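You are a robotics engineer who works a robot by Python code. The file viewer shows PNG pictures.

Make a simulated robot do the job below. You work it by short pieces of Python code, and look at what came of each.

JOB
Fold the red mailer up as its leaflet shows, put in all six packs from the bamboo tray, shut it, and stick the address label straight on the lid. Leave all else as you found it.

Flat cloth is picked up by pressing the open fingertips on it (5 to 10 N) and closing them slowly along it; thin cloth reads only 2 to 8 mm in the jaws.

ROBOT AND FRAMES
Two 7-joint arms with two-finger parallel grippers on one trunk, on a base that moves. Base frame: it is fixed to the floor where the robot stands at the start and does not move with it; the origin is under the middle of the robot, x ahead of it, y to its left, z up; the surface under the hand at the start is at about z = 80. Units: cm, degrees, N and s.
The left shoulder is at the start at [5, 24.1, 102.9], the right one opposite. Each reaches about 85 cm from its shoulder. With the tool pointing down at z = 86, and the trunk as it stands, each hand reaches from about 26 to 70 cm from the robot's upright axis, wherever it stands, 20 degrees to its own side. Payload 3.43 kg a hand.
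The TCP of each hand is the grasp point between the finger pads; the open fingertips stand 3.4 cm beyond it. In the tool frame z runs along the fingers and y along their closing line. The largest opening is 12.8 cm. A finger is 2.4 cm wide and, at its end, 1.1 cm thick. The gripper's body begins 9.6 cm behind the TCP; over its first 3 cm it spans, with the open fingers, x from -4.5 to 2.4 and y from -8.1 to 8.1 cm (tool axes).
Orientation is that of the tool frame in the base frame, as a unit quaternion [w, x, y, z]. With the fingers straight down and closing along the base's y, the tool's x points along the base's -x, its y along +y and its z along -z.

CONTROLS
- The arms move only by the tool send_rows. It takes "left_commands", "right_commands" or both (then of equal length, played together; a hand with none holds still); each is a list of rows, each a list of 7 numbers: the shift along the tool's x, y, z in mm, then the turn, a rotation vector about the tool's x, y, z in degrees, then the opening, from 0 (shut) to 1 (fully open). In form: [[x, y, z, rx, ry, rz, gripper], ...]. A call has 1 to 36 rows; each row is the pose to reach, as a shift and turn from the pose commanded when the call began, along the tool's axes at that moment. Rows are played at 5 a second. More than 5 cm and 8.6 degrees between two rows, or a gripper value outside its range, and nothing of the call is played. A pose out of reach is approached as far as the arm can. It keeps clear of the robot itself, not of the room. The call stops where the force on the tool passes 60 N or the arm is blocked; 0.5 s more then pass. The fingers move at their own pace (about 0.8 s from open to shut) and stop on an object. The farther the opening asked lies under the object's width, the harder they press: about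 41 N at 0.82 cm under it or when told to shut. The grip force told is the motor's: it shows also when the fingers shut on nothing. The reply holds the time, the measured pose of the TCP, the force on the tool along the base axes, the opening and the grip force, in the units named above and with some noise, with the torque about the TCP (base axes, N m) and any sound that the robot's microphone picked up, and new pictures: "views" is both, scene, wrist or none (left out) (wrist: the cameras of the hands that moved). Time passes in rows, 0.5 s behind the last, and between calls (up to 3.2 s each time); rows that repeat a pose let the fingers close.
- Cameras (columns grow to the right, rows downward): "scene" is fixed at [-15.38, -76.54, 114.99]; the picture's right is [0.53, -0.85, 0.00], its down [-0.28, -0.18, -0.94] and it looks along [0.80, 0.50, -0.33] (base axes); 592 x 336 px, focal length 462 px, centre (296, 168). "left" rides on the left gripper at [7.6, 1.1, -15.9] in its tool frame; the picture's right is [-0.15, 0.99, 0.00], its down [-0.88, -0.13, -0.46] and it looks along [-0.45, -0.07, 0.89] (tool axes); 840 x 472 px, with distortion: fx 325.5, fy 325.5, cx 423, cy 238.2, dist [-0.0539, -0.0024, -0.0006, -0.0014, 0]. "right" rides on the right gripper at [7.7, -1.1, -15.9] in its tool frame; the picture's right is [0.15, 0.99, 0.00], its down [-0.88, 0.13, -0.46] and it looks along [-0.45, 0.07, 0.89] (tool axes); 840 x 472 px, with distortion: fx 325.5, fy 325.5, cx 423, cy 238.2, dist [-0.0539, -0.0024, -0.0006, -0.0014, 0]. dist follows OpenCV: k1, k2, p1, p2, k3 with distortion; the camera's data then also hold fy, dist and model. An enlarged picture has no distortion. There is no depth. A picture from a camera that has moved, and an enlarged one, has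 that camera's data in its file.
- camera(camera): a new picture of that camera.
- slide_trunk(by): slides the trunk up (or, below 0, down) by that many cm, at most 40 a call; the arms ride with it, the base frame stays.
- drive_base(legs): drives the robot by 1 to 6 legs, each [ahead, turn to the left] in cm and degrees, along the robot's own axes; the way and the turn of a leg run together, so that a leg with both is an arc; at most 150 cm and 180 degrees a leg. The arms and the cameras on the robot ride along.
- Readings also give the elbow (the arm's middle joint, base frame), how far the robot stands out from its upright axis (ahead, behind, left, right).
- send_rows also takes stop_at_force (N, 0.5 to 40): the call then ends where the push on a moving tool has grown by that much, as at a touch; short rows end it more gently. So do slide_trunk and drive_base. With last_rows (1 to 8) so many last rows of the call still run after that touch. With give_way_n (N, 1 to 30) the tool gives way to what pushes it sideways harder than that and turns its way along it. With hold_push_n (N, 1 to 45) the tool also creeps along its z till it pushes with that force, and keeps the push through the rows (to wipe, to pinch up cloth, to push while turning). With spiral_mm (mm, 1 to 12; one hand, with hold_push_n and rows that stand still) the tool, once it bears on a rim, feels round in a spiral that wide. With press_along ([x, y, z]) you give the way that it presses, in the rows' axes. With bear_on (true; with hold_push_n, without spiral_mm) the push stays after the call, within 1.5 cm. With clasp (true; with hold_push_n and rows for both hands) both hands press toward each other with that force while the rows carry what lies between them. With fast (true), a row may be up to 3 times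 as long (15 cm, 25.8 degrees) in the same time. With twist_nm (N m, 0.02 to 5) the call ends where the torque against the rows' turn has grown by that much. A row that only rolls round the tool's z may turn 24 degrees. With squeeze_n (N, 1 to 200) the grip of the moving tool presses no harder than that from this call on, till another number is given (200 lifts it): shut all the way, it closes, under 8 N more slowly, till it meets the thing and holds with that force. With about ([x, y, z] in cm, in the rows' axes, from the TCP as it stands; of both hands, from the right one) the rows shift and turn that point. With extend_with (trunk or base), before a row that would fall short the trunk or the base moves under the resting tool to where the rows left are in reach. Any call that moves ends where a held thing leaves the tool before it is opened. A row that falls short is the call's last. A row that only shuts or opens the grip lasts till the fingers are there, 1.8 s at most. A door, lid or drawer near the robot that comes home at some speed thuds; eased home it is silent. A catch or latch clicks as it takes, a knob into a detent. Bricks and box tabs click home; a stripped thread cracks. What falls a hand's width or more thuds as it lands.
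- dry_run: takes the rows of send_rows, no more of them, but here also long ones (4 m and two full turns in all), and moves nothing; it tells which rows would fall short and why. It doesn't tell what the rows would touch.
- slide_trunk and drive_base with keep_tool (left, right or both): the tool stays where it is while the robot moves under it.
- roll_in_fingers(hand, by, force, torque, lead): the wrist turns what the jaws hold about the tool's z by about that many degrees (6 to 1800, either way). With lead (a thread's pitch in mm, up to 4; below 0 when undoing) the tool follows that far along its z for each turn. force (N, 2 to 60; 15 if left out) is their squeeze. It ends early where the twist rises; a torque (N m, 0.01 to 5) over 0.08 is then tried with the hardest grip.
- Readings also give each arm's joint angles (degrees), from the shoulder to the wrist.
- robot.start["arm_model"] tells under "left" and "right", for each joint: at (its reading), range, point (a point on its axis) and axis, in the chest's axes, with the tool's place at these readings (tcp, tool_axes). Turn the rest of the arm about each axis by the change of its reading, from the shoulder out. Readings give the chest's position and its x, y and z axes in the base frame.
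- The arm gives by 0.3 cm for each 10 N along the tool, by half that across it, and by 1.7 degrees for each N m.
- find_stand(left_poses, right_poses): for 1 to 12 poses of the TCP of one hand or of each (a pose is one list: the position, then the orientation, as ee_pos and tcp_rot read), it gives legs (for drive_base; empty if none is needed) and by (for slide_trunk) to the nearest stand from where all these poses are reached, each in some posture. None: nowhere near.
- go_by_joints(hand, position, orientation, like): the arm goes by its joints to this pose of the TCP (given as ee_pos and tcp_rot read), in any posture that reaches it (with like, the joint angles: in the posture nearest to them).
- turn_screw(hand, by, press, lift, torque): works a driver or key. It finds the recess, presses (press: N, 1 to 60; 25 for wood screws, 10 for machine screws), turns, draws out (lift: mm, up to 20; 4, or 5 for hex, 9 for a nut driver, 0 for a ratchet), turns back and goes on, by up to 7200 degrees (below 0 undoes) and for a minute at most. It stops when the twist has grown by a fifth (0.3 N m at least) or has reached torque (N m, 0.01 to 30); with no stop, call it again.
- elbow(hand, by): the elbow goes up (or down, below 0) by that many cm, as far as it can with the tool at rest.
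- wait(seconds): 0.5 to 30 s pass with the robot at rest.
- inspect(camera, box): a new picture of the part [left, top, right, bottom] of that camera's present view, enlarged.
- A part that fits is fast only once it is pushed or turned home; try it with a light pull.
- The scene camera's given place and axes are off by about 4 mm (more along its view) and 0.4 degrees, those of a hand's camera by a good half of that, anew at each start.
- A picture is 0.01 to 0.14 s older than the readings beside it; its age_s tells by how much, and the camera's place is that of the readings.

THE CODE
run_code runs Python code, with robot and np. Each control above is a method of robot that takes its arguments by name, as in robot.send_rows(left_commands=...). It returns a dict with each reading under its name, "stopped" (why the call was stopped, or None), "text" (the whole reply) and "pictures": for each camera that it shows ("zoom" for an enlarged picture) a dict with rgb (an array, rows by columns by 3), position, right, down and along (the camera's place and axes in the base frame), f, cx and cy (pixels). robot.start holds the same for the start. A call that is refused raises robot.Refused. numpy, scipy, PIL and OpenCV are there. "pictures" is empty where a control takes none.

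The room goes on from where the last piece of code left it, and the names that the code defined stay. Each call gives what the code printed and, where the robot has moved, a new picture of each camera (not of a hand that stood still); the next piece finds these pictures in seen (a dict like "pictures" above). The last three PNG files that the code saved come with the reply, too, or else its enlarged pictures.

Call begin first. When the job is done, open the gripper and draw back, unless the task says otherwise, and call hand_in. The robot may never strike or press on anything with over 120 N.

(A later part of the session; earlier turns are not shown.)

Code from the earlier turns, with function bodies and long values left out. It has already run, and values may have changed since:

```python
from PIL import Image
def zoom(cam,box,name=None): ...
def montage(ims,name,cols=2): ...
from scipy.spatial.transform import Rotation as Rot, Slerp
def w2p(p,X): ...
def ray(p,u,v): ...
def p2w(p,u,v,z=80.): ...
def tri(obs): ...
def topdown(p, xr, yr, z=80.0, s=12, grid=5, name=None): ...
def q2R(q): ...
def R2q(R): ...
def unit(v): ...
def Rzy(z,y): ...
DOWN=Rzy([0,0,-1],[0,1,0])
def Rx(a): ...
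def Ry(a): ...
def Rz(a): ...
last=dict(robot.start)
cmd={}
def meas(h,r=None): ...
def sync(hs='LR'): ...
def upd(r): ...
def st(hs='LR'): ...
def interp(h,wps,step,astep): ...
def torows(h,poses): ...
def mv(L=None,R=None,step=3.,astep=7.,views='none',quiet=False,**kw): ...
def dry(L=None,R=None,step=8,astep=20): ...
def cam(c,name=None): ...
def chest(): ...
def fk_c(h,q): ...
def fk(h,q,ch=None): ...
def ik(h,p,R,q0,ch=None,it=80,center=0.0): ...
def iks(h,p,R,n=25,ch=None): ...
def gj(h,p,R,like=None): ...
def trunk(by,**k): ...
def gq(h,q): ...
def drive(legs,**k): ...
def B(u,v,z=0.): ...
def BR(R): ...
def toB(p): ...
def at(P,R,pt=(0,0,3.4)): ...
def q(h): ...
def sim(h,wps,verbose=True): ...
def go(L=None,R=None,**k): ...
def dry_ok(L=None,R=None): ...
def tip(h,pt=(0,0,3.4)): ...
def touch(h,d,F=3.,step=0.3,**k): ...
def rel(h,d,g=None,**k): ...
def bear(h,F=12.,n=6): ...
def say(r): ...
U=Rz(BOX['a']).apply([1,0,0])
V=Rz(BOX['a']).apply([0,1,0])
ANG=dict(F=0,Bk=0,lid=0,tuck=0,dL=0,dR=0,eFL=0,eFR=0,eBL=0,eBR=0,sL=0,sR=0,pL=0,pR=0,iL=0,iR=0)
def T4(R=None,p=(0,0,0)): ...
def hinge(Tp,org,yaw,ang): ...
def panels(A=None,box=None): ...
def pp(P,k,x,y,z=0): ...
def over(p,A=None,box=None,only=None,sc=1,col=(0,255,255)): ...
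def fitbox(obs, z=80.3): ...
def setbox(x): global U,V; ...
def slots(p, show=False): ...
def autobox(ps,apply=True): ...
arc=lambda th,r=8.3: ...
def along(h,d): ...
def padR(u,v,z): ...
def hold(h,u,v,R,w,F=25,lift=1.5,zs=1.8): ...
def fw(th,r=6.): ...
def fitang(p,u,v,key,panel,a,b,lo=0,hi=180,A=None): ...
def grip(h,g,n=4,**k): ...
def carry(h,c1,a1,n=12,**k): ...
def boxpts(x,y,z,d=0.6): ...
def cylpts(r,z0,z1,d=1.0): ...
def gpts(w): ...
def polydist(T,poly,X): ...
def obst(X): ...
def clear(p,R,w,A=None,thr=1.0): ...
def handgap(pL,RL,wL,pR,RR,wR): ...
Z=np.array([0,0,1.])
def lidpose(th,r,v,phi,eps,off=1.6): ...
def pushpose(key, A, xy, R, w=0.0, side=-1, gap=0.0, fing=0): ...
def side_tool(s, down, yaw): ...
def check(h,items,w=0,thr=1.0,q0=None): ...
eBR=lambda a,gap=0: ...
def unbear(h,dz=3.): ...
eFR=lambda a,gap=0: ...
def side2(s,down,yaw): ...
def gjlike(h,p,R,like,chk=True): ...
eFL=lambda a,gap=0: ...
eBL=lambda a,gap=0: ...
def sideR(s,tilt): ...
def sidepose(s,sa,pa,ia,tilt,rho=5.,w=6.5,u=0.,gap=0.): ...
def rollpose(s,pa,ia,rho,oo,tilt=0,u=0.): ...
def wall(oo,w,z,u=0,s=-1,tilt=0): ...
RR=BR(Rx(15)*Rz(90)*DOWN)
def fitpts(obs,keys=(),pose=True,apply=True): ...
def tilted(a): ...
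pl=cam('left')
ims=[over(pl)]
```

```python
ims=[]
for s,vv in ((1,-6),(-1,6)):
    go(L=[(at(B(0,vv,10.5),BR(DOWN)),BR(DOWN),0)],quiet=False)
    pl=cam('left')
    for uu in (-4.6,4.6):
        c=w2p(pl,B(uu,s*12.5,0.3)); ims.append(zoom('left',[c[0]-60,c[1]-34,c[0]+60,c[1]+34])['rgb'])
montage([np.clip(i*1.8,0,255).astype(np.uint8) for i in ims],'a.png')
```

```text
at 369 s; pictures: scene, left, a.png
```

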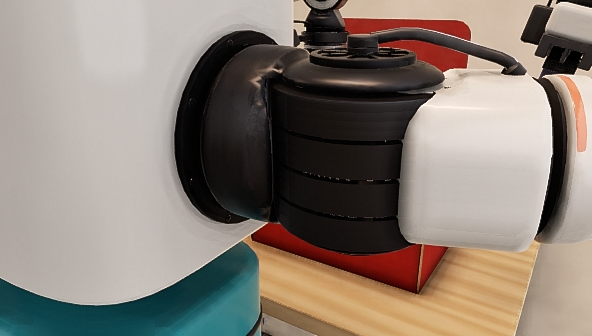

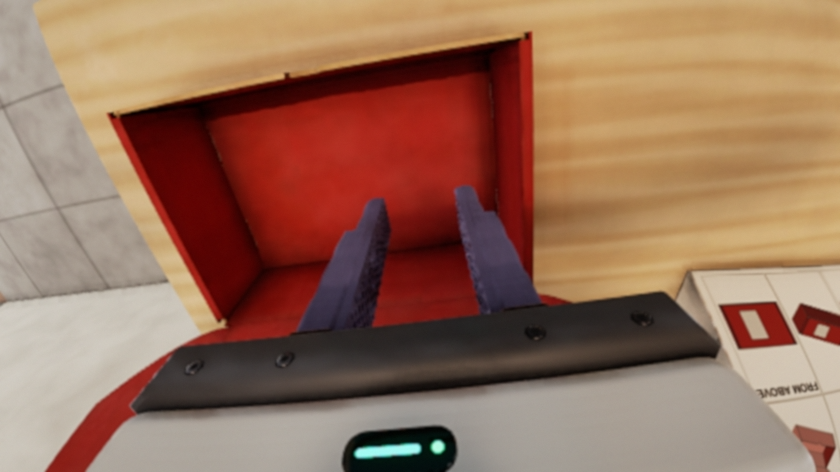

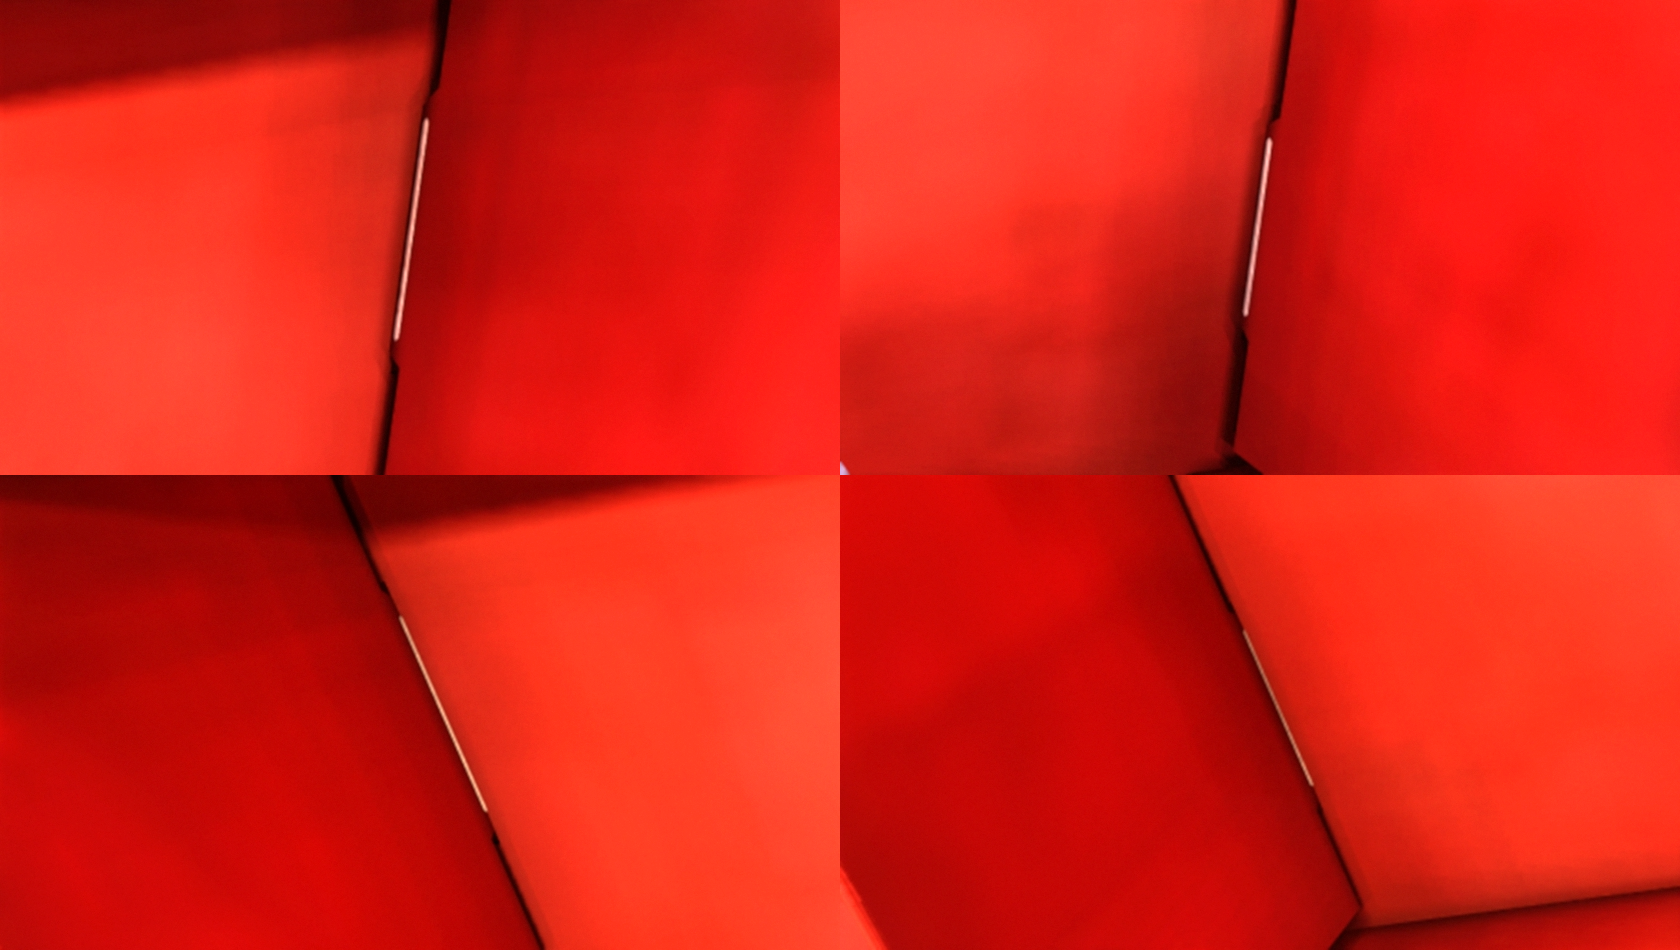

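```python
pl=seen['left']
fitpts([(pl,532.5,31.5,'sL',(8.4,8.95,-0.3)),(pl,107,113,'sR',(8.4,-8.95,-0.3)),(pl,287,73,'F',(8.3,0,-0.3))][:2])
Rv=BR(DOWN)
go(L=[(at(B(0,11.7,10.3),Rv),Rv,0)]+[(None,)]*4,quiet=False)
r=touch('L',[0,0,-2.2],F=4,step=0.15); say(r); print(toB(tip('L')),last['left_force'])
r=mv(L=[(cmd['L'][0],)]*8,hold_push_n=10); print(toB(tip('L')),last['left_force'])
montage([over(cam('left'))],'a.png')
```

```text
fit [ 44.09 -49.94   0.03] res [0.26 0.35]
[-0.12 11.57  8.04] [0.3, 0.6, 0.1]
[-0.06 11.6   4.86] [0.0, 0.6, -0.8]
at 377 s; pictures: scene, left, a.png
```

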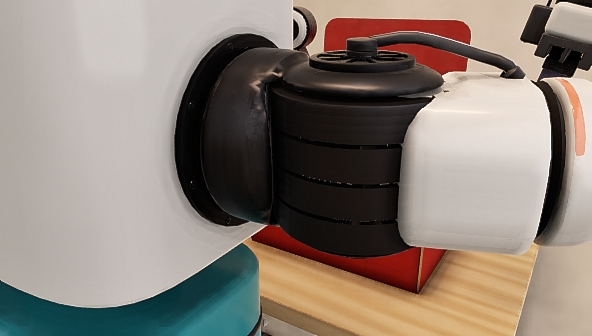

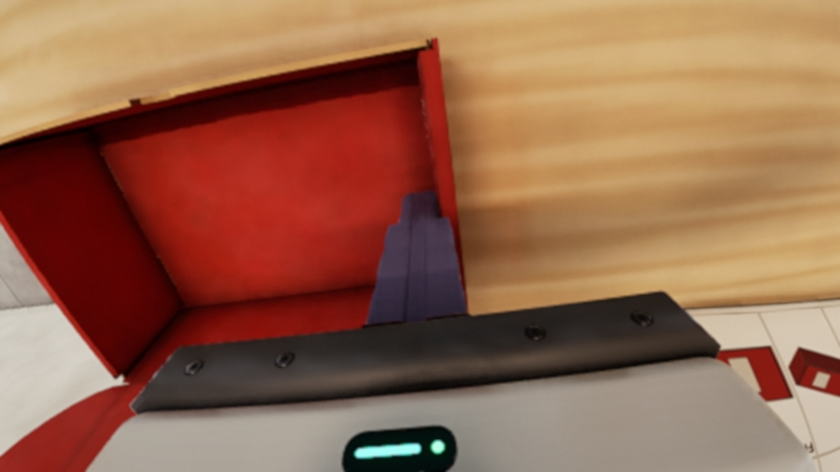

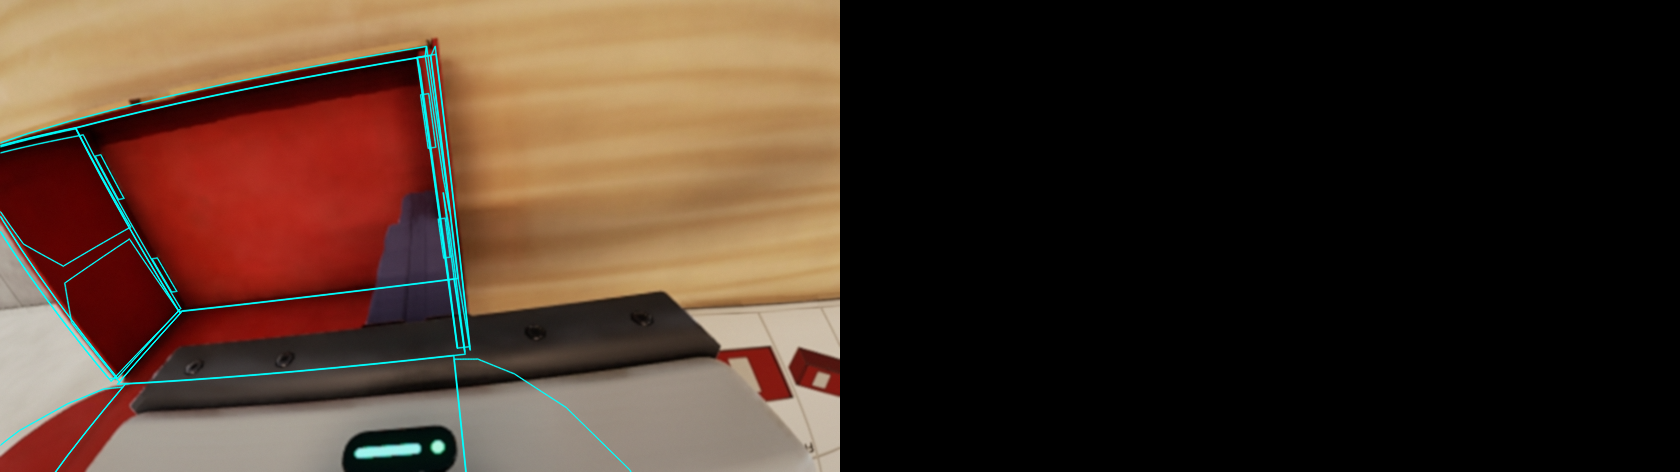

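```python
sync('L')
go(L=[(cmd['L'][0]-V*0.5,None),(at(B(0,11.1,11),Rv),Rv,0),(at(B(0,12.6,11),Rv),Rv,0.5),(None,),(None,),(None,)],quiet=False,step=1.5)
pl=cam('left'); z=zoom('left',[300,20,560,330])
montage([over(pl),z['rgb'],over(z)],'a.png')
```

```text
at 379 s; pictures: scene, left, a.png
```

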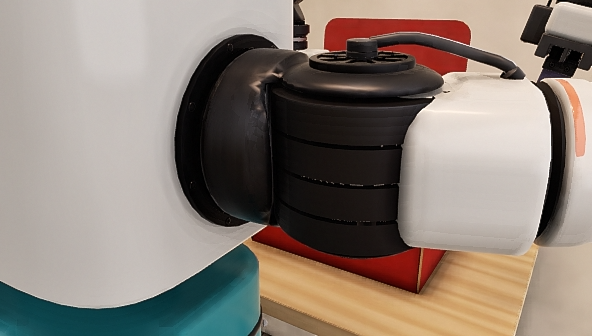

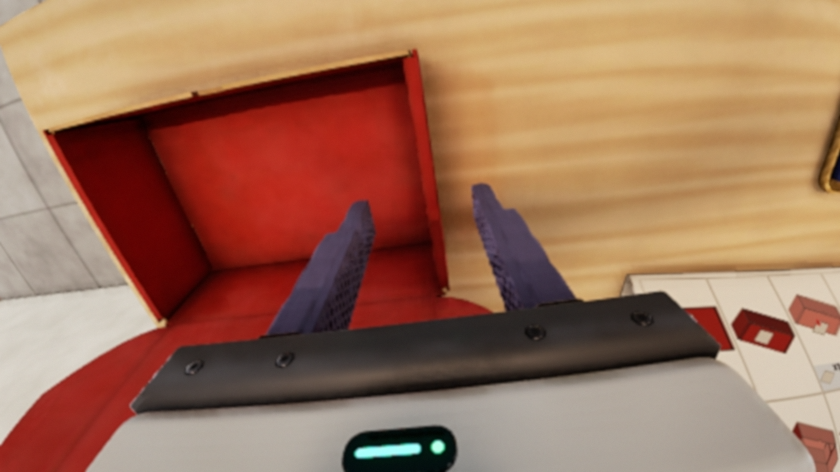

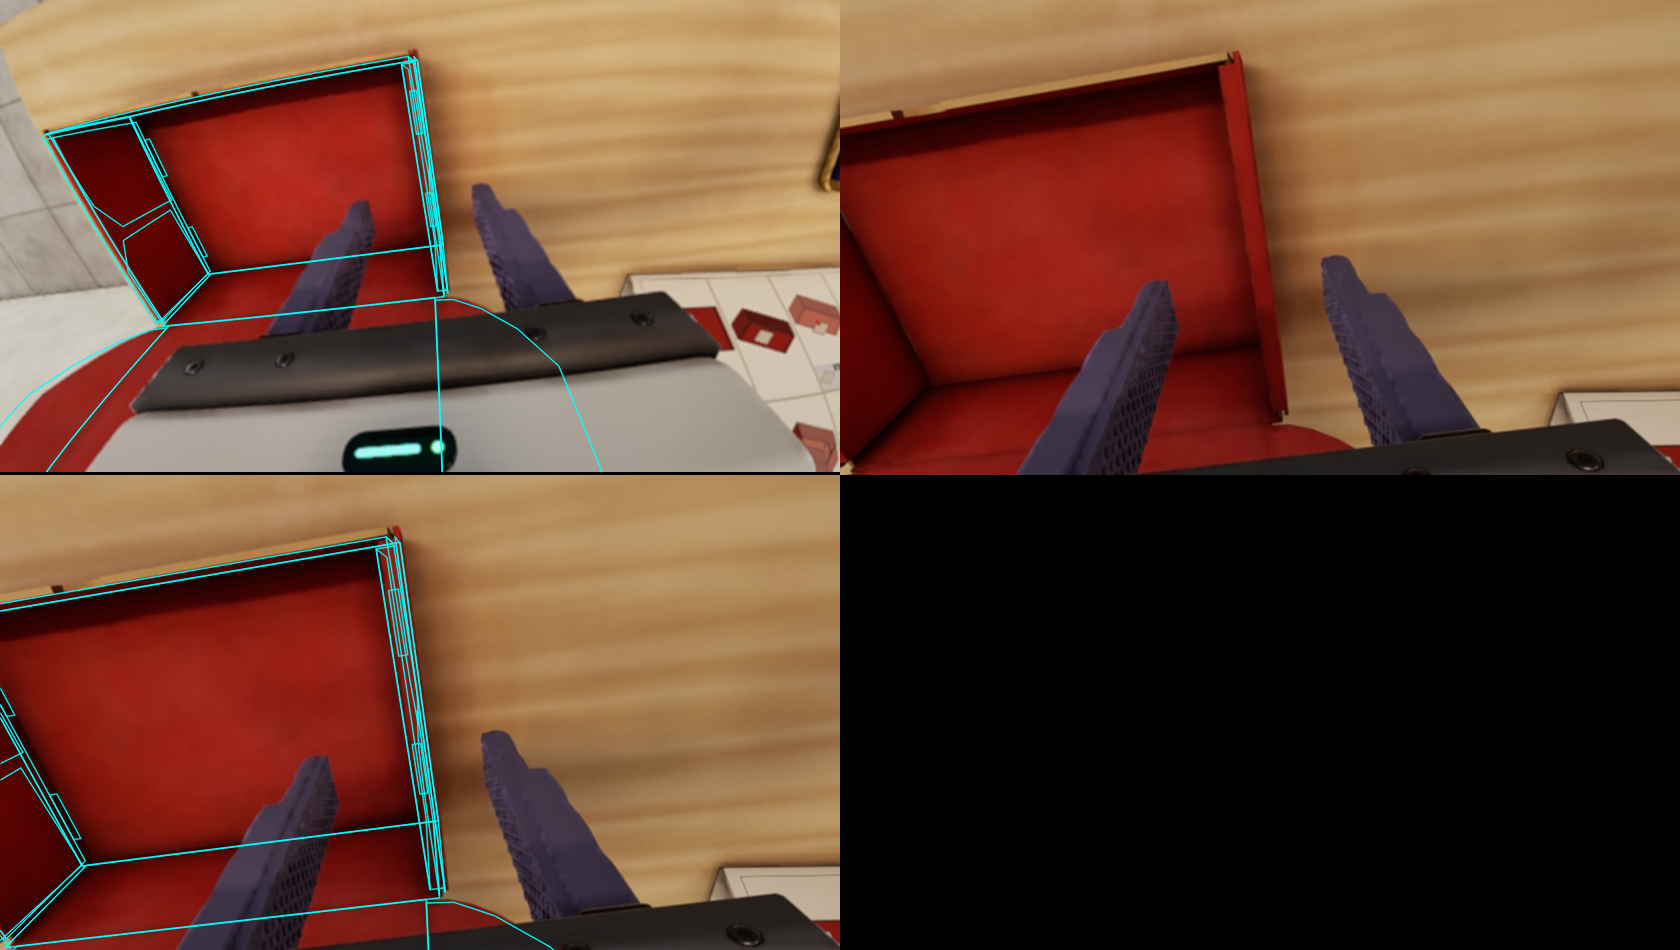

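```python
setbox([43.95,-49.92,0.0])
go(L=[(at(B(0,12.45,10.3),Rv),Rv,0)]+[(None,)]*6,quiet=False)
r=touch('L',[0,0,-2.2],F=4,step=0.15); print(toB(tip('L')),last['left_force'])
if r['stopped']:
    r=mv(L=[(cmd['L'][0],)]*8,hold_push_n=10); print(toB(tip('L')),last['left_force'])
```

```text
STOPPED stopped in row 13 (left hand): the force on the tool changed by as much as was asked; the commanded pose now lies on the row's line, as far along as the tool got
[-0.1  12.4   8.81] [0.4, 0.1, 1.6]
[-0.02 12.32  8.69] [0.0, 0.3, 11.3]
at 386 s; pictures: scene, left
```

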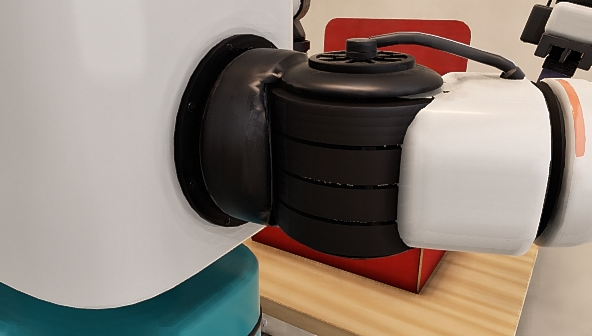

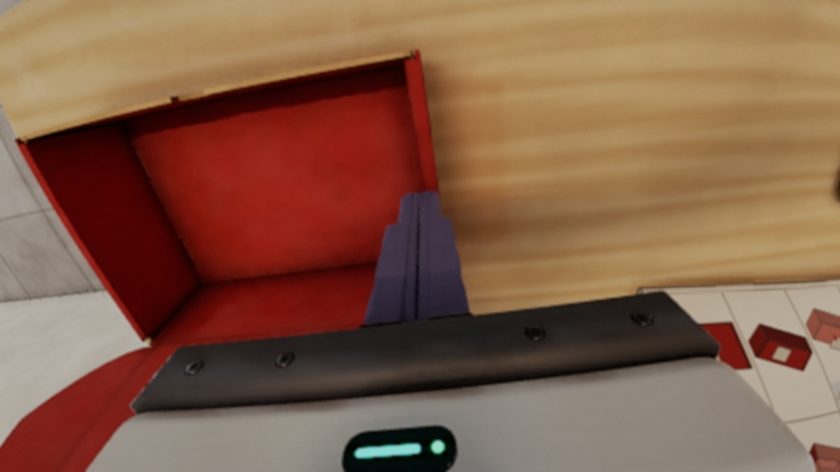

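```python
r=mv(L=[(cmd['L'][0],)]*10,hold_push_n=20); print(toB(tip('L')),last['left_force'])
sync('L'); r=mv(L=[(cmd['L'][0]+Z*3,None)],step=0.6); sync('L')
def feet(sides=((1,-6),(-1,6))):
    ims=[]
    for s,vv in sides:
        go(L=[(at(B(0,vv,11),BR(DOWN)),BR(DOWN),0)],quiet=False)
        pl=cam('left')
        for uu in (-4.6,4.6):
            c=w2p(pl,B(uu,s*12.5,0.3)); ims.append(zoom('left',[c[0]-60,c[1]-34,c[0]+60,c[1]+34])['rgb'])
    montage([np.clip(i*1.8,0,255).astype(np.uint8) for i in ims],'a.png')
feet(((1,-6),))
```

```text
[-0.02 12.3   8.65] [-0.1, 2.4, 21.7]
at 391 s; pictures: scene, left, a.png
```

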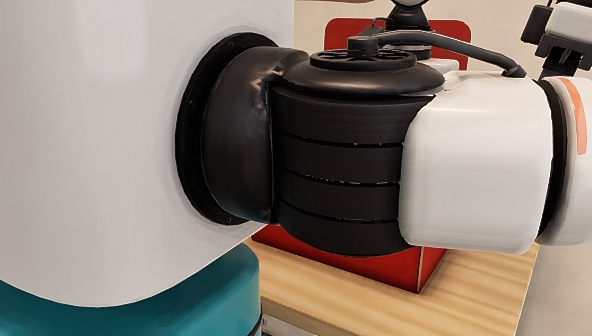

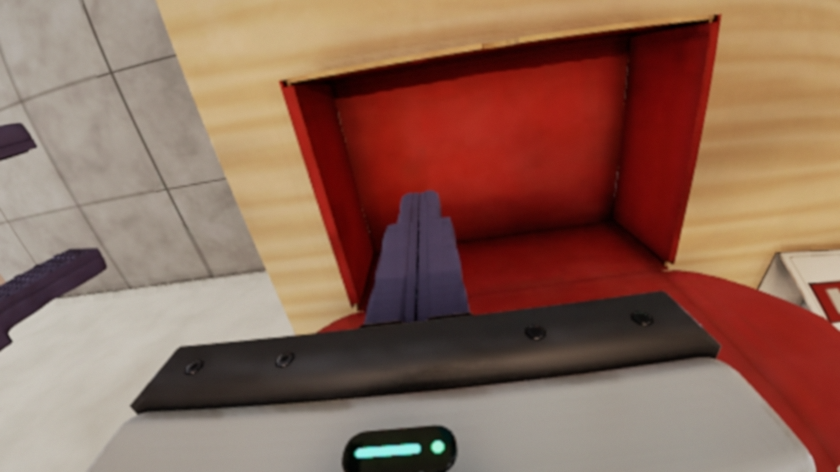

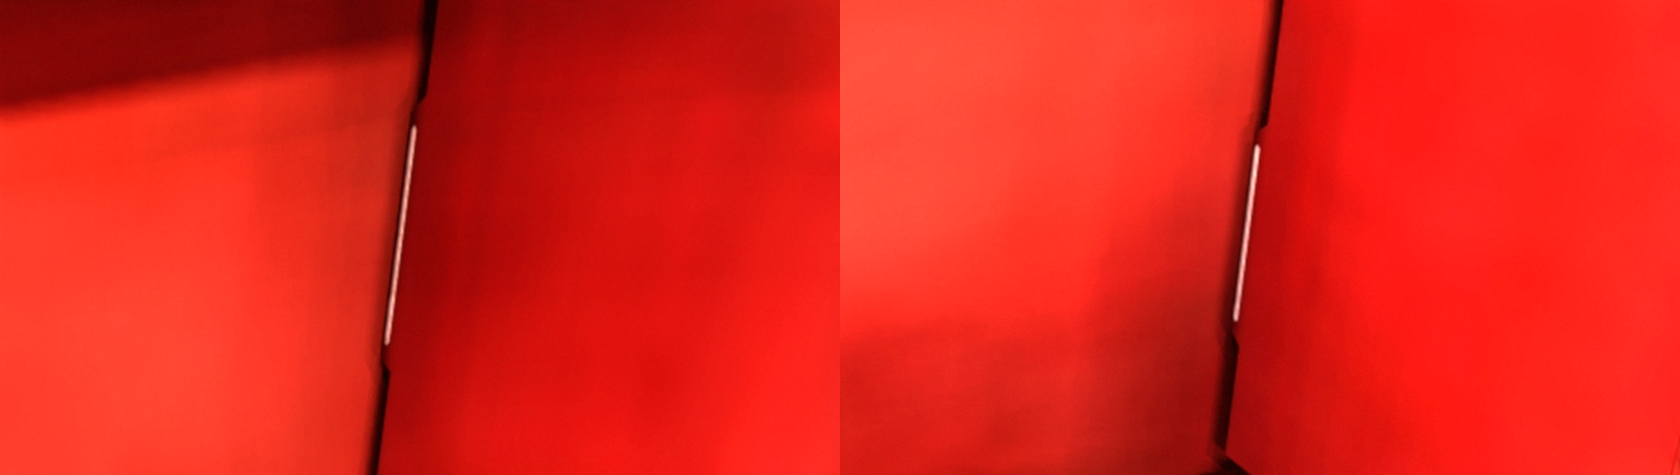

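```python
Rt=sideR(1,-18)
print(Rt.as_matrix()[:,2])
go(L=[(at(B(0,12.45,11),Rt),Rt,0),(at(B(0,12.45,9.8),Rt),Rt,0)],quiet=False)
r=touch('L',[0,0,-1.6],F=3,step=0.12); say(r); print(toB(tip('L')),last['left_force'])
if r['stopped']:
    for F in (8,14,20):
        r=mv(L=[(cmd['L'][0],)]*7,hold_push_n=F,press_along=along('L',-Z)); print(toB(tip('L')),last['left_force'])
```

```text
[ 0.    0.31 -0.95]
STOPPED stopped in row 12 (left hand): the force on the tool changed by as much as was asked; the commanded pose now lies on the row's line, as far along as the tool got
[-0.07 12.52  8.63] [0.1, 0.1, 1.2]
[-0.09 12.6   8.61] [-1.0, -0.8, 10.2]
[-0.08 12.57  8.57] [-1.0, 1.3, 15.0]
[-0.06 12.43  8.47] [0.5, 1.2, 19.1]
at 401 s; pictures: scene, left
```

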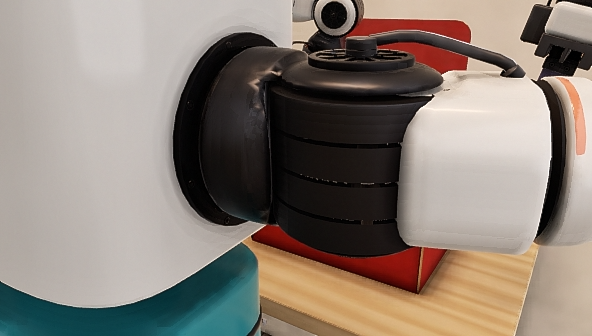

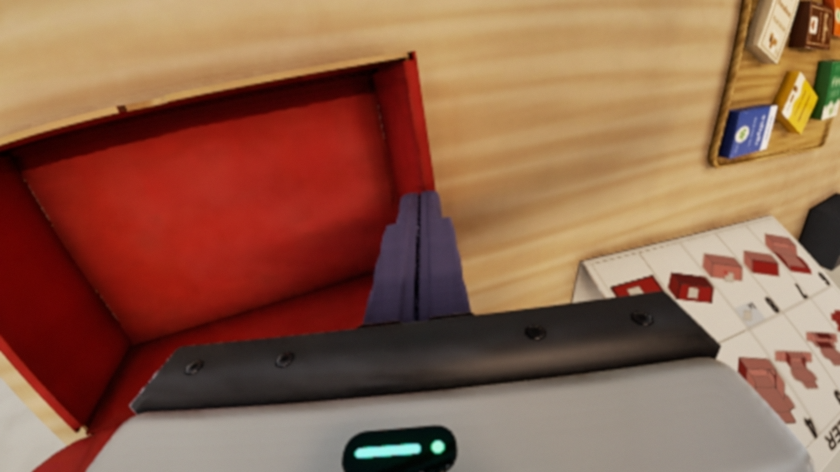

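```python
def tabzoom(c,uu,s,hw=40):
    pl=cam(c); x=w2p(pl,B(uu,s*12.3,0.3)); return np.clip(zoom(c,[x[0]-hw*1.77,x[1]-hw,x[0]+hw*1.77,x[1]+hw])['rgb']*1.8,0,255).astype(np.uint8)
a=tabzoom('left',-4.6,1)
sync('L'); r=mv(L=[(cmd['L'][0]+Z*1.2,None)],step=0.3); sync('L')
b=tabzoom('left',-4.6,1)
montage([a,b],'a.png')
```

```text
at 402 s; pictures: scene, left, a.png
```

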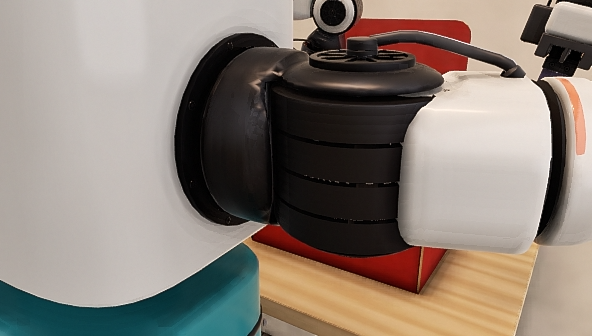

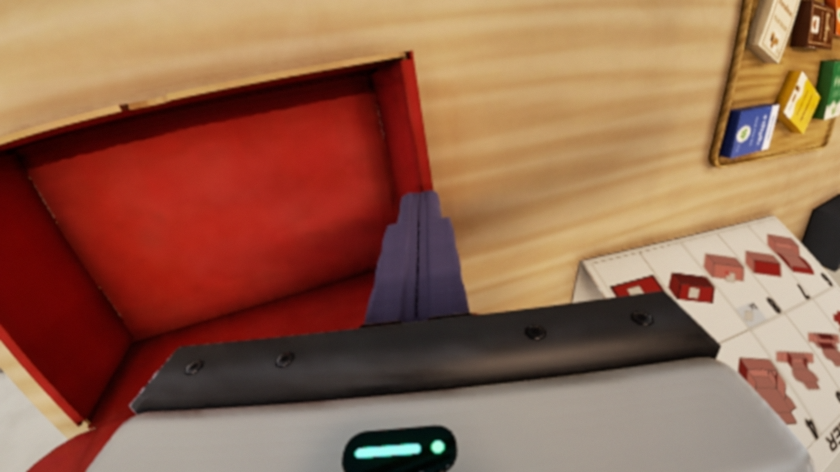

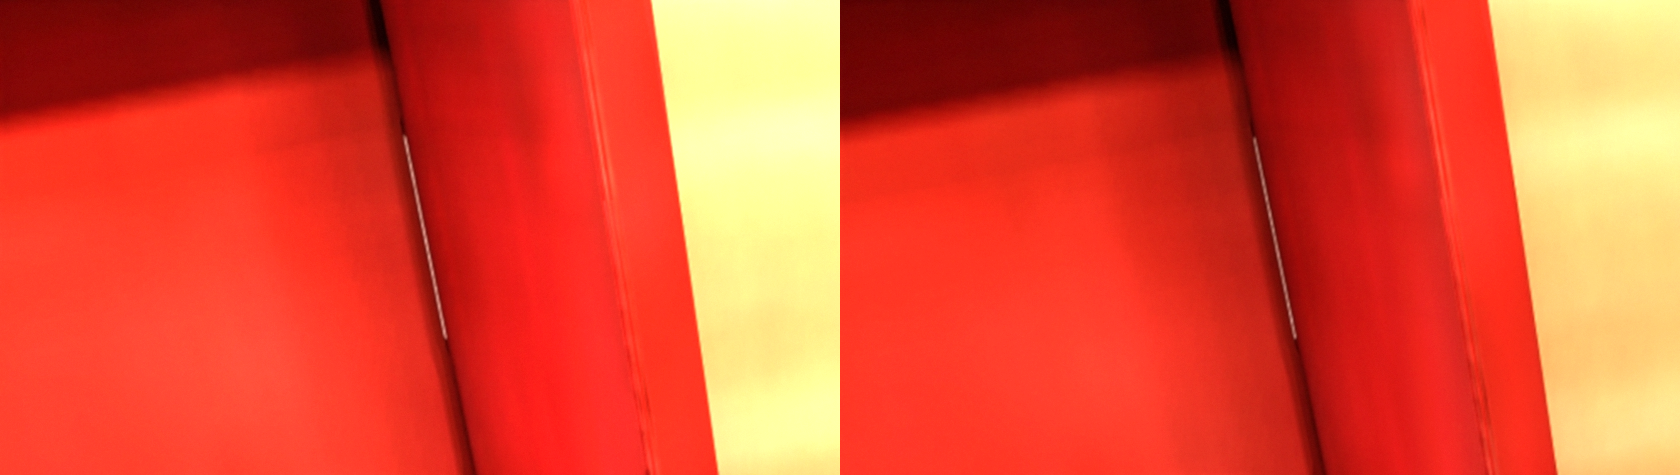

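```python
go(L=[(at(B(0,12.9,11),Rv),Rv,3.5/12.8),(None,),(None,),(None,)],quiet=False)
go(L=[wall(14.65,3.5,3.2,s=1)],step=1.5,quiet=False)
for w in (2.0,1.6,1.3,1.0):
    mv(L=[wall(12.95+w/2,w,3.2,s=1)]+[(None,)]*3,squeeze_n=15); print(w,last['left_force'],last['left_width'],last['left_finger_force'])
for w,z in ((0.7,3.2),(0.7,2.9),(0.7,2.6),(0.7,2.3)):
    mv(L=[wall(12.95+w/2,w,z,s=1)]+[(None,)]*3,squeeze_n=15); print(w,z,last['left_force'],last['left_width'],last['left_finger_force'],toB(tip('L')))
for w,z in ((1.05,2.0),(1.4,1.9),(3,1.9)):
    mv(L=[wall(12.95+w/2,w,z,s=1)]+[(None,)]*3,squeeze_n=15); print(w,z,last['left_force'],last['left_width'],last['left_finger_force'],toB(tip('L')))
```

```text
2.0 [0.0, 0.0, 0.4] 1.98 0.0
1.6 [0.1, -0.3, 0.1] 1.58 0.1
1.3 [1.4, 0.6, -0.7] 1.28 0.0
1.0 [-0.5, 0.3, -0.4] 1.35 0.0
0.7 3.2 [0.3, 0.3, -0.6] 0.86 18.8 [ 0.01 13.19  3.33]
0.7 2.9 [-0.6, 2.0, 7.0] 0.86 18.3 [ 0.01 13.18  3.33]
0.7 2.6 [-0.3, 1.6, 9.9] 0.86 18.2 [ 0.01 13.18  3.33]
WARN off L 1.01 0.3
0.7 2.3 [-1.7, 2.7, 18.4] 0.87 18.7 [ 0.01 13.18  3.29]
1.05 2.0 [-0.1, -0.1, -1.2] 1.06 0.1 [ 0.09 13.08  2.05]
1.4 1.9 [-0.2, 0.0, 0.5] 1.38 0.0 [ 0.11 13.12  1.83]
3 1.9 [-0.7, 0.4, -1.0] 2.99 0.1 [ 0.11 13.12  1.83]
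at 418 s; pictures: scene, left
```

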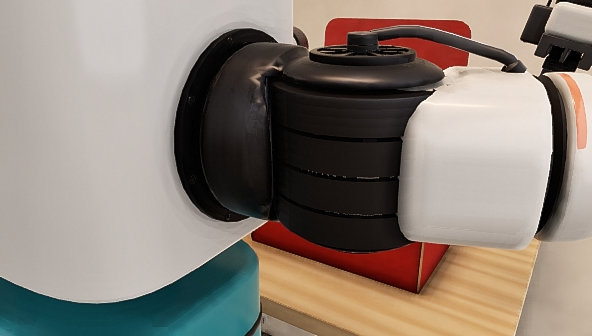

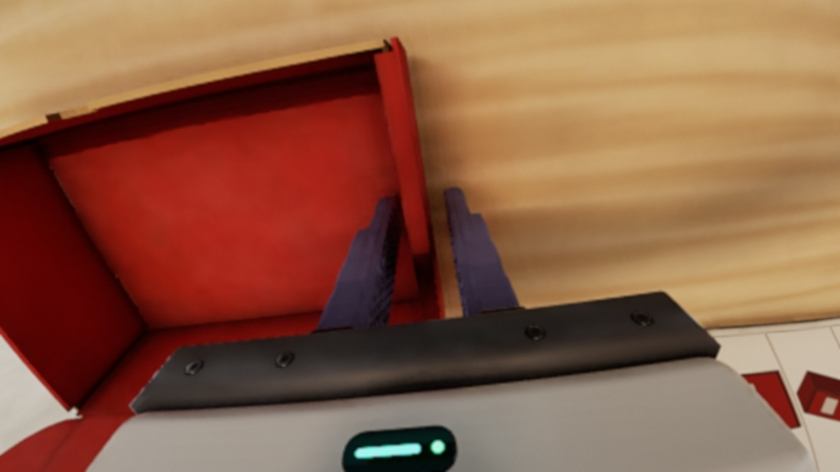

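```python
HEARD=[]
_upd=upd
def upd(r):
    if 'heard' in r['text']:
        h=[l for l in r['text'].split('\n') if 'heard' in l]; HEARD.append((r.get('clock'),h)); print('!!',h)
    return _upd(r)
sync('L')
go(L=[(cmd['L'][0]+Z*9.5,None)],R=[([36,-84,103],None)],step=2)
go(L=[(at(B(0,-12.7,11),Rv),Rv,3.5/12.8)])
pl=cam('left'); z=zoom('left',[300,20,560,330]); Image.fromarray(over(z,only=['sR','pR','iR'])).save('a.png')
go(L=[wall(12.7+1.75,3.5,2.2,s=-1)],step=1.5)
for w in (2.0,1.55,1.2,0.85):
    mv(L=[wall(12.7+w/2,w,2.2,s=-1)]+[(None,)]*5,squeeze_n=15); print(w,last['left_force'],last['left_width'],last['left_finger_force'])
for w in (1.5,1.06,1.5):
    mv(L=[wall(12.7+w/2,w,2.2,s=-1)]+[(None,)]*5,squeeze_n=15); print(w,last['left_force'],last['left_width'],last['left_finger_force'])
```

```text
DRY FAIL 7 left hand would fall short: row 6, 7 (row 6: the arm would meet the robot's body; short by 2.2 cm and 0.0 degrees; no clear posture reaches the last pose from here; it does with the tool turned by [-15.0, 0.0, 0.0] degrees about the base axes; with extend_with the robot looks for a place from which the rows are in reach)
Traceback (most recent call last):
  File "code89", line 10, in <module>
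    go(L=[(at(B(0,-12.7,11),Rv),Rv,3.5/12.8)])
    ~~^^^^^^^^^^^^^^^^^^^^^^^^^^^^^^^^^^^^^^^^
  File "code18", line 3, in go
    r=dry_ok(L,R)
  File "code18", line 20, in dry_ok
    print('DRY FAIL',n,r['text']); raise RuntimeError('dry fail')
                                   ^^^^^^^^^^^^^^^^^^^^^^^^^^^^^^
RuntimeError: dry fail
at 420 s; pictures: scene, right, left
```

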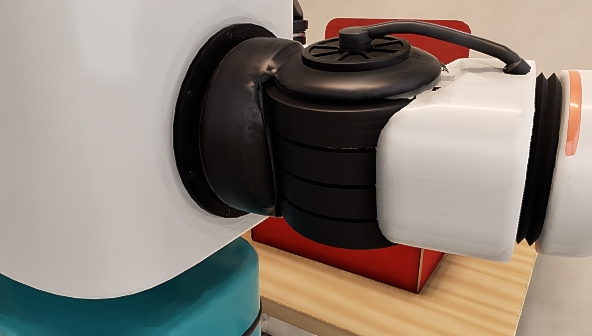

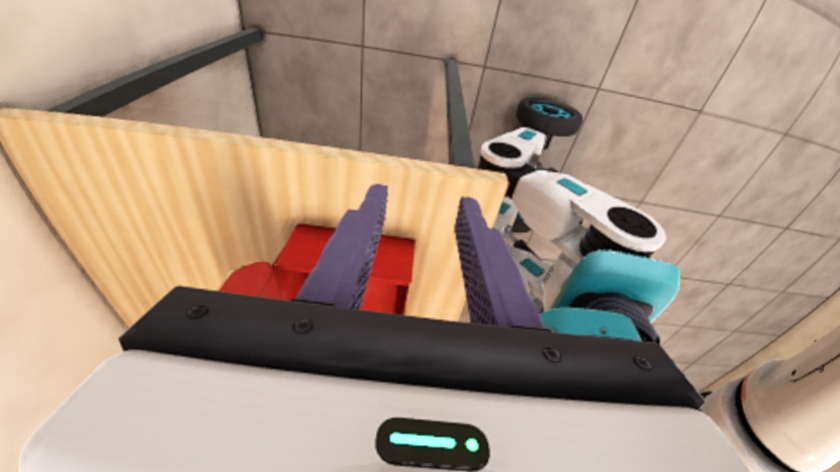

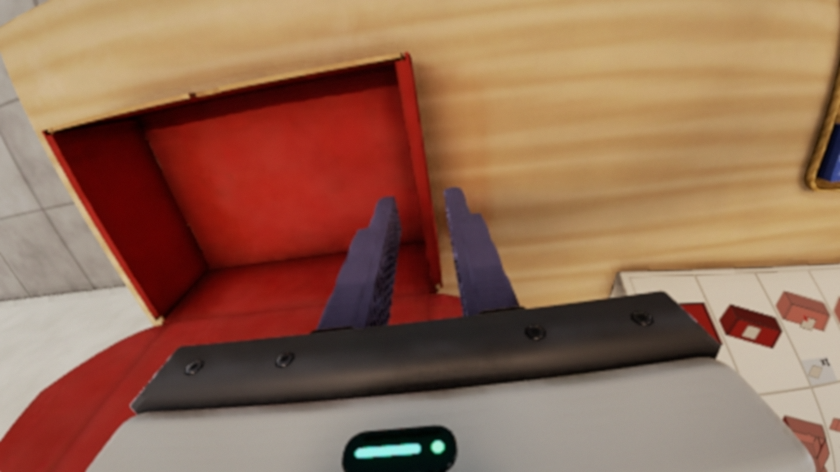

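```python
pl=seen['left']
print(p2w(pl,410,53,88.6),p2w(pl,45,131,88.6))
fitpts([(pl,410.5,52.5,'sL',(8.3,8.95,-0.15)),(pl,44,131,'sR',(8.3,-8.95,-0.15))])
RR=BR(Rx(0)*Rz(90)*DOWN)
Rc=side_tool(1,5,0)*Rz(90); print(Rc.as_matrix())
go(L=[(cmd['L'][0]+V*12+Z*3,sideR(1,30),0),(at(B(2,32,9),sideR(1,72)),sideR(1,72),0.7)])
go(R=[([36,-66,101],RR,0.35),(at(B(-8.8,-5,12),RR),RR,0.35)])
go(R=[(at(B(-8.8,-5,3.5),RR),RR,0.35)],step=2)
grip('R',0,n=6,squeeze_n=45); st()
pR0,RR0,_=cmd['R']; piv=B(0,-13.5,0)
go(R=[tilted(a) for a in range(3,40,3)]); st('R')
```

```text
[ 35.11 -36.33  88.6 ] [ 35.18 -62.81  88.6 ]
fit [ 44.07 -49.66   0.14] res [0.11 0.18]
[[-1.   -0.    0.  ]
 [-0.    0.09 -1.  ]
 [ 0.   -1.   -0.09]]
L p [ 45.93 -14.4   90.05] z [ 0.   -0.95 -0.31] y [ 0.    0.31 -0.95] F [0.4, -0.8, 0.1] T [-0.01, -0.04, -0.02] w 8.9 g 0.0 J [74.5, 69.8, -89.5, 77.8, 162.0, -78.4, -12.2] el [16.65, 9.71, 105.33]
R p [ 35.29 -54.89  86.96] z [ 0. -0. -1.] y [-1. -0. -0.] F [-0.3, -1.0, -0.2] T [0.05, -0.06, 0.04] w 0.23 g 40.5 J [96.2, 39.0, -92.4, 124.7, 94.7, -88.6, -3.5] el [31.43, -84.68, 111.18]
R p [ 35.37 -61.08  90.66] z [ 0.    0.63 -0.78] y [-1.  0. -0.] F [-0.6, 0.3, -1.3] T [-0.01, 0.1, -0.03] w 0.23 g 40.9 J [82.5, 79.2, -80.6, 127.0, 117.7, -63.9, -47.4] el [13.65, -96.97, 107.88]
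at 432 s; pictures: scene, right, left
```

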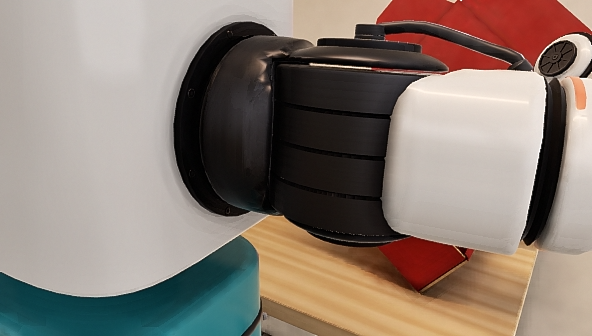

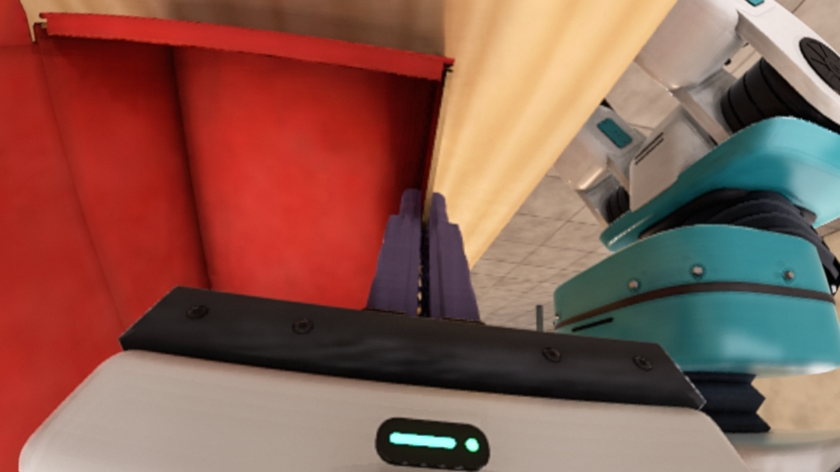

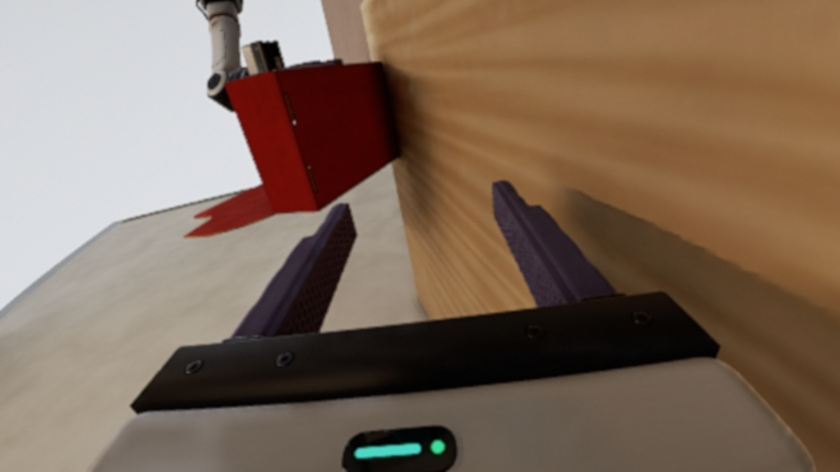

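```python
Rq=sideR(1,76)
go(L=[(at(B(4,16,7.5),Rq),Rq,1.0)],step=2)
pl=cam('left')
Q=Rot.from_rotvec(U*np.radians(39)); ims=[]
for s in (1,-1):
    for uu in (-4.6,4.6):
        x=w2p(pl,piv+Q.apply(B(uu,s*12.6,0)-piv)); print(x)
        hw=45 if s>0 else 28
        ims.append(np.clip(zoom('left',[max(0,x[0]-hw*1.77),max(0,x[1]-hw),x[0]+hw*1.77,x[1]+hw])['rgb']*2.5,0,255).astype(np.uint8))
montage(ims,'a.png')
```

```text
[260.66  88.86]
[298.07 203.21]
[411.05  68.78]
[421.17 137.4 ]
at 434 s; pictures: scene, left, a.png
```

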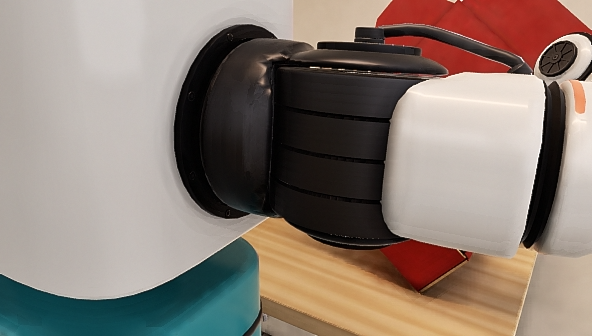

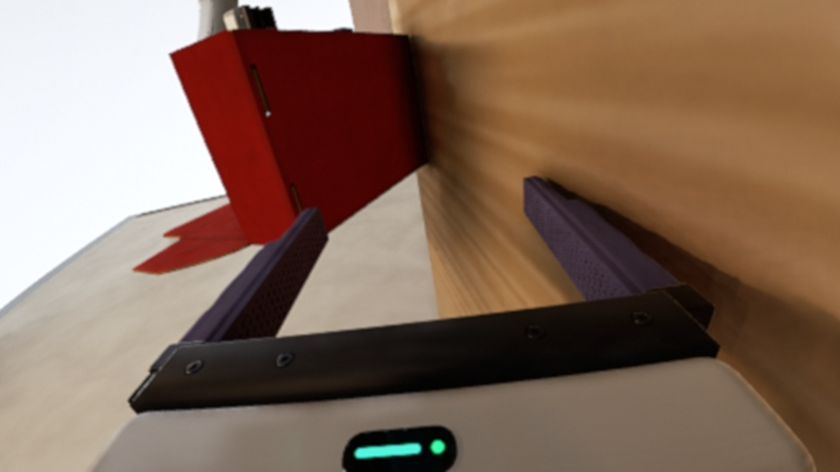

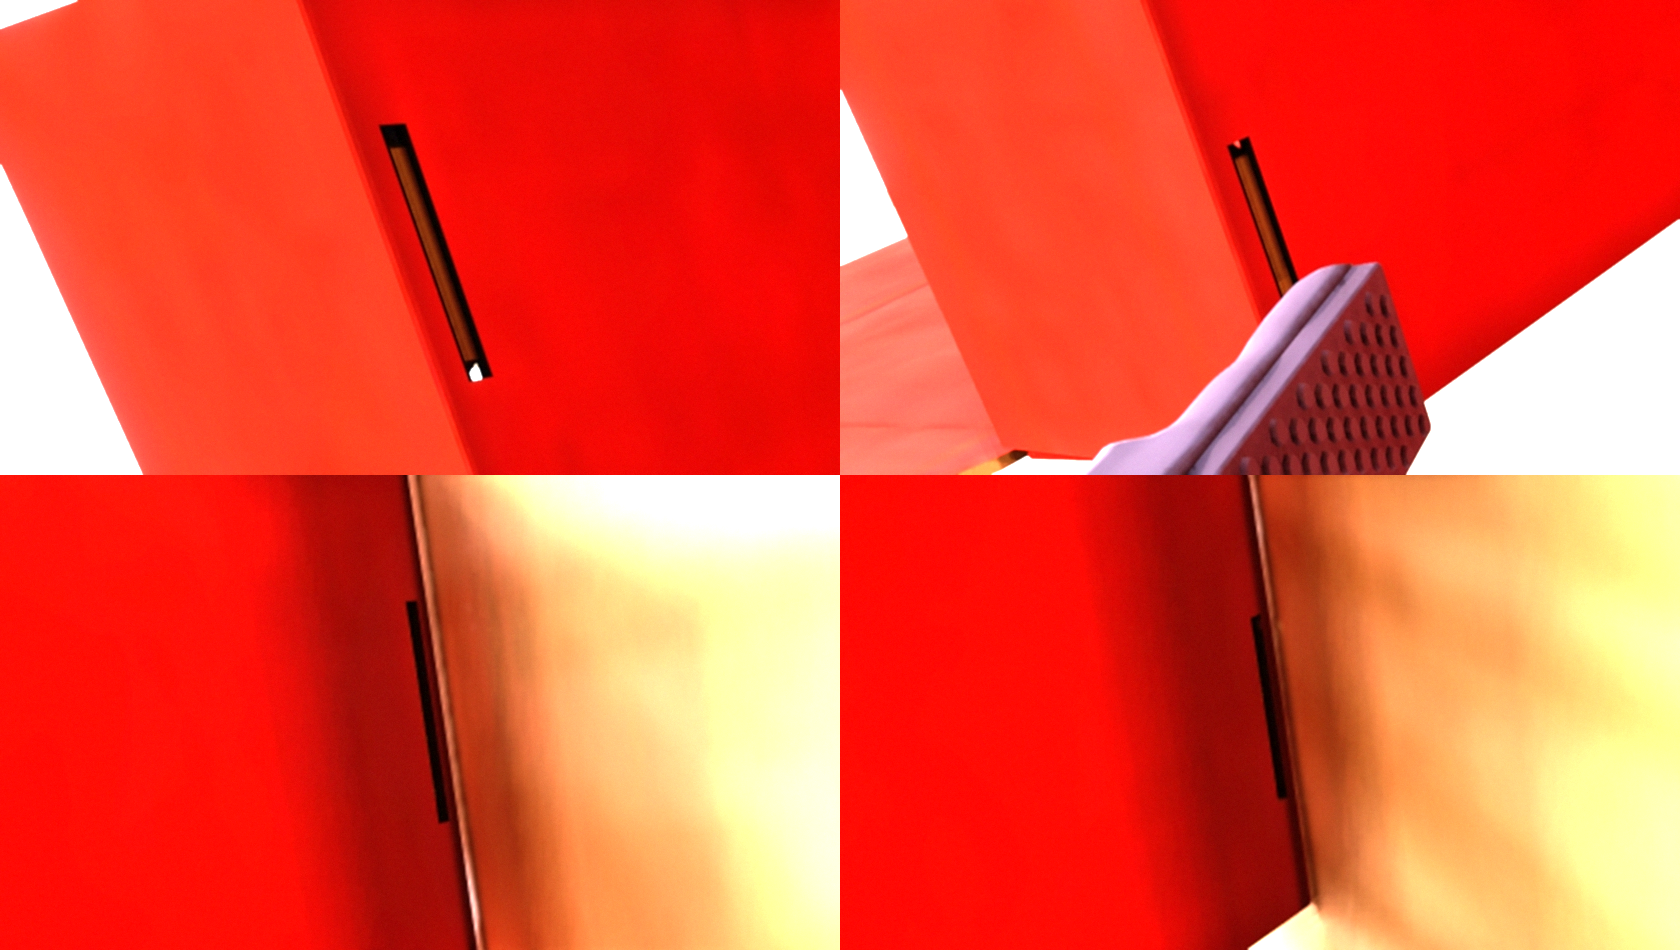

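```python
a1=ims[0]
pT,RT,_=cmd['R']
go(R=[(pT+Z*9,RT)],step=1.5)
Rq=sideR(1,78)
go(L=[(at(B(4,6,6.5),Rq),Rq,0.0)],step=2)
pl=cam('left'); ims=[]
for s in (-1,):
    for uu in (-4.6,4.6):
        X=piv+Q.apply(B(uu,s*12.6,0)-piv)+Z*9
        x=w2p(pl,X); print(x, np.degrees(np.arccos(unit((pl['position']-X)*[0,1,1])@Q.apply(-Z))))
        hw=30
        ims.append(np.clip(zoom('left',[max(0,x[0]-hw*1.77),max(0,x[1]-hw),x[0]+hw*1.77,x[1]+hw])['rgb']*3.5,0,255).astype(np.uint8))
montage(ims,'a.png')
```

```text
[344.58  75.57] 50.732553868683645
[364.5  162.84] 50.73239585935176
at 438 s; pictures: scene, right, left, a.png
```

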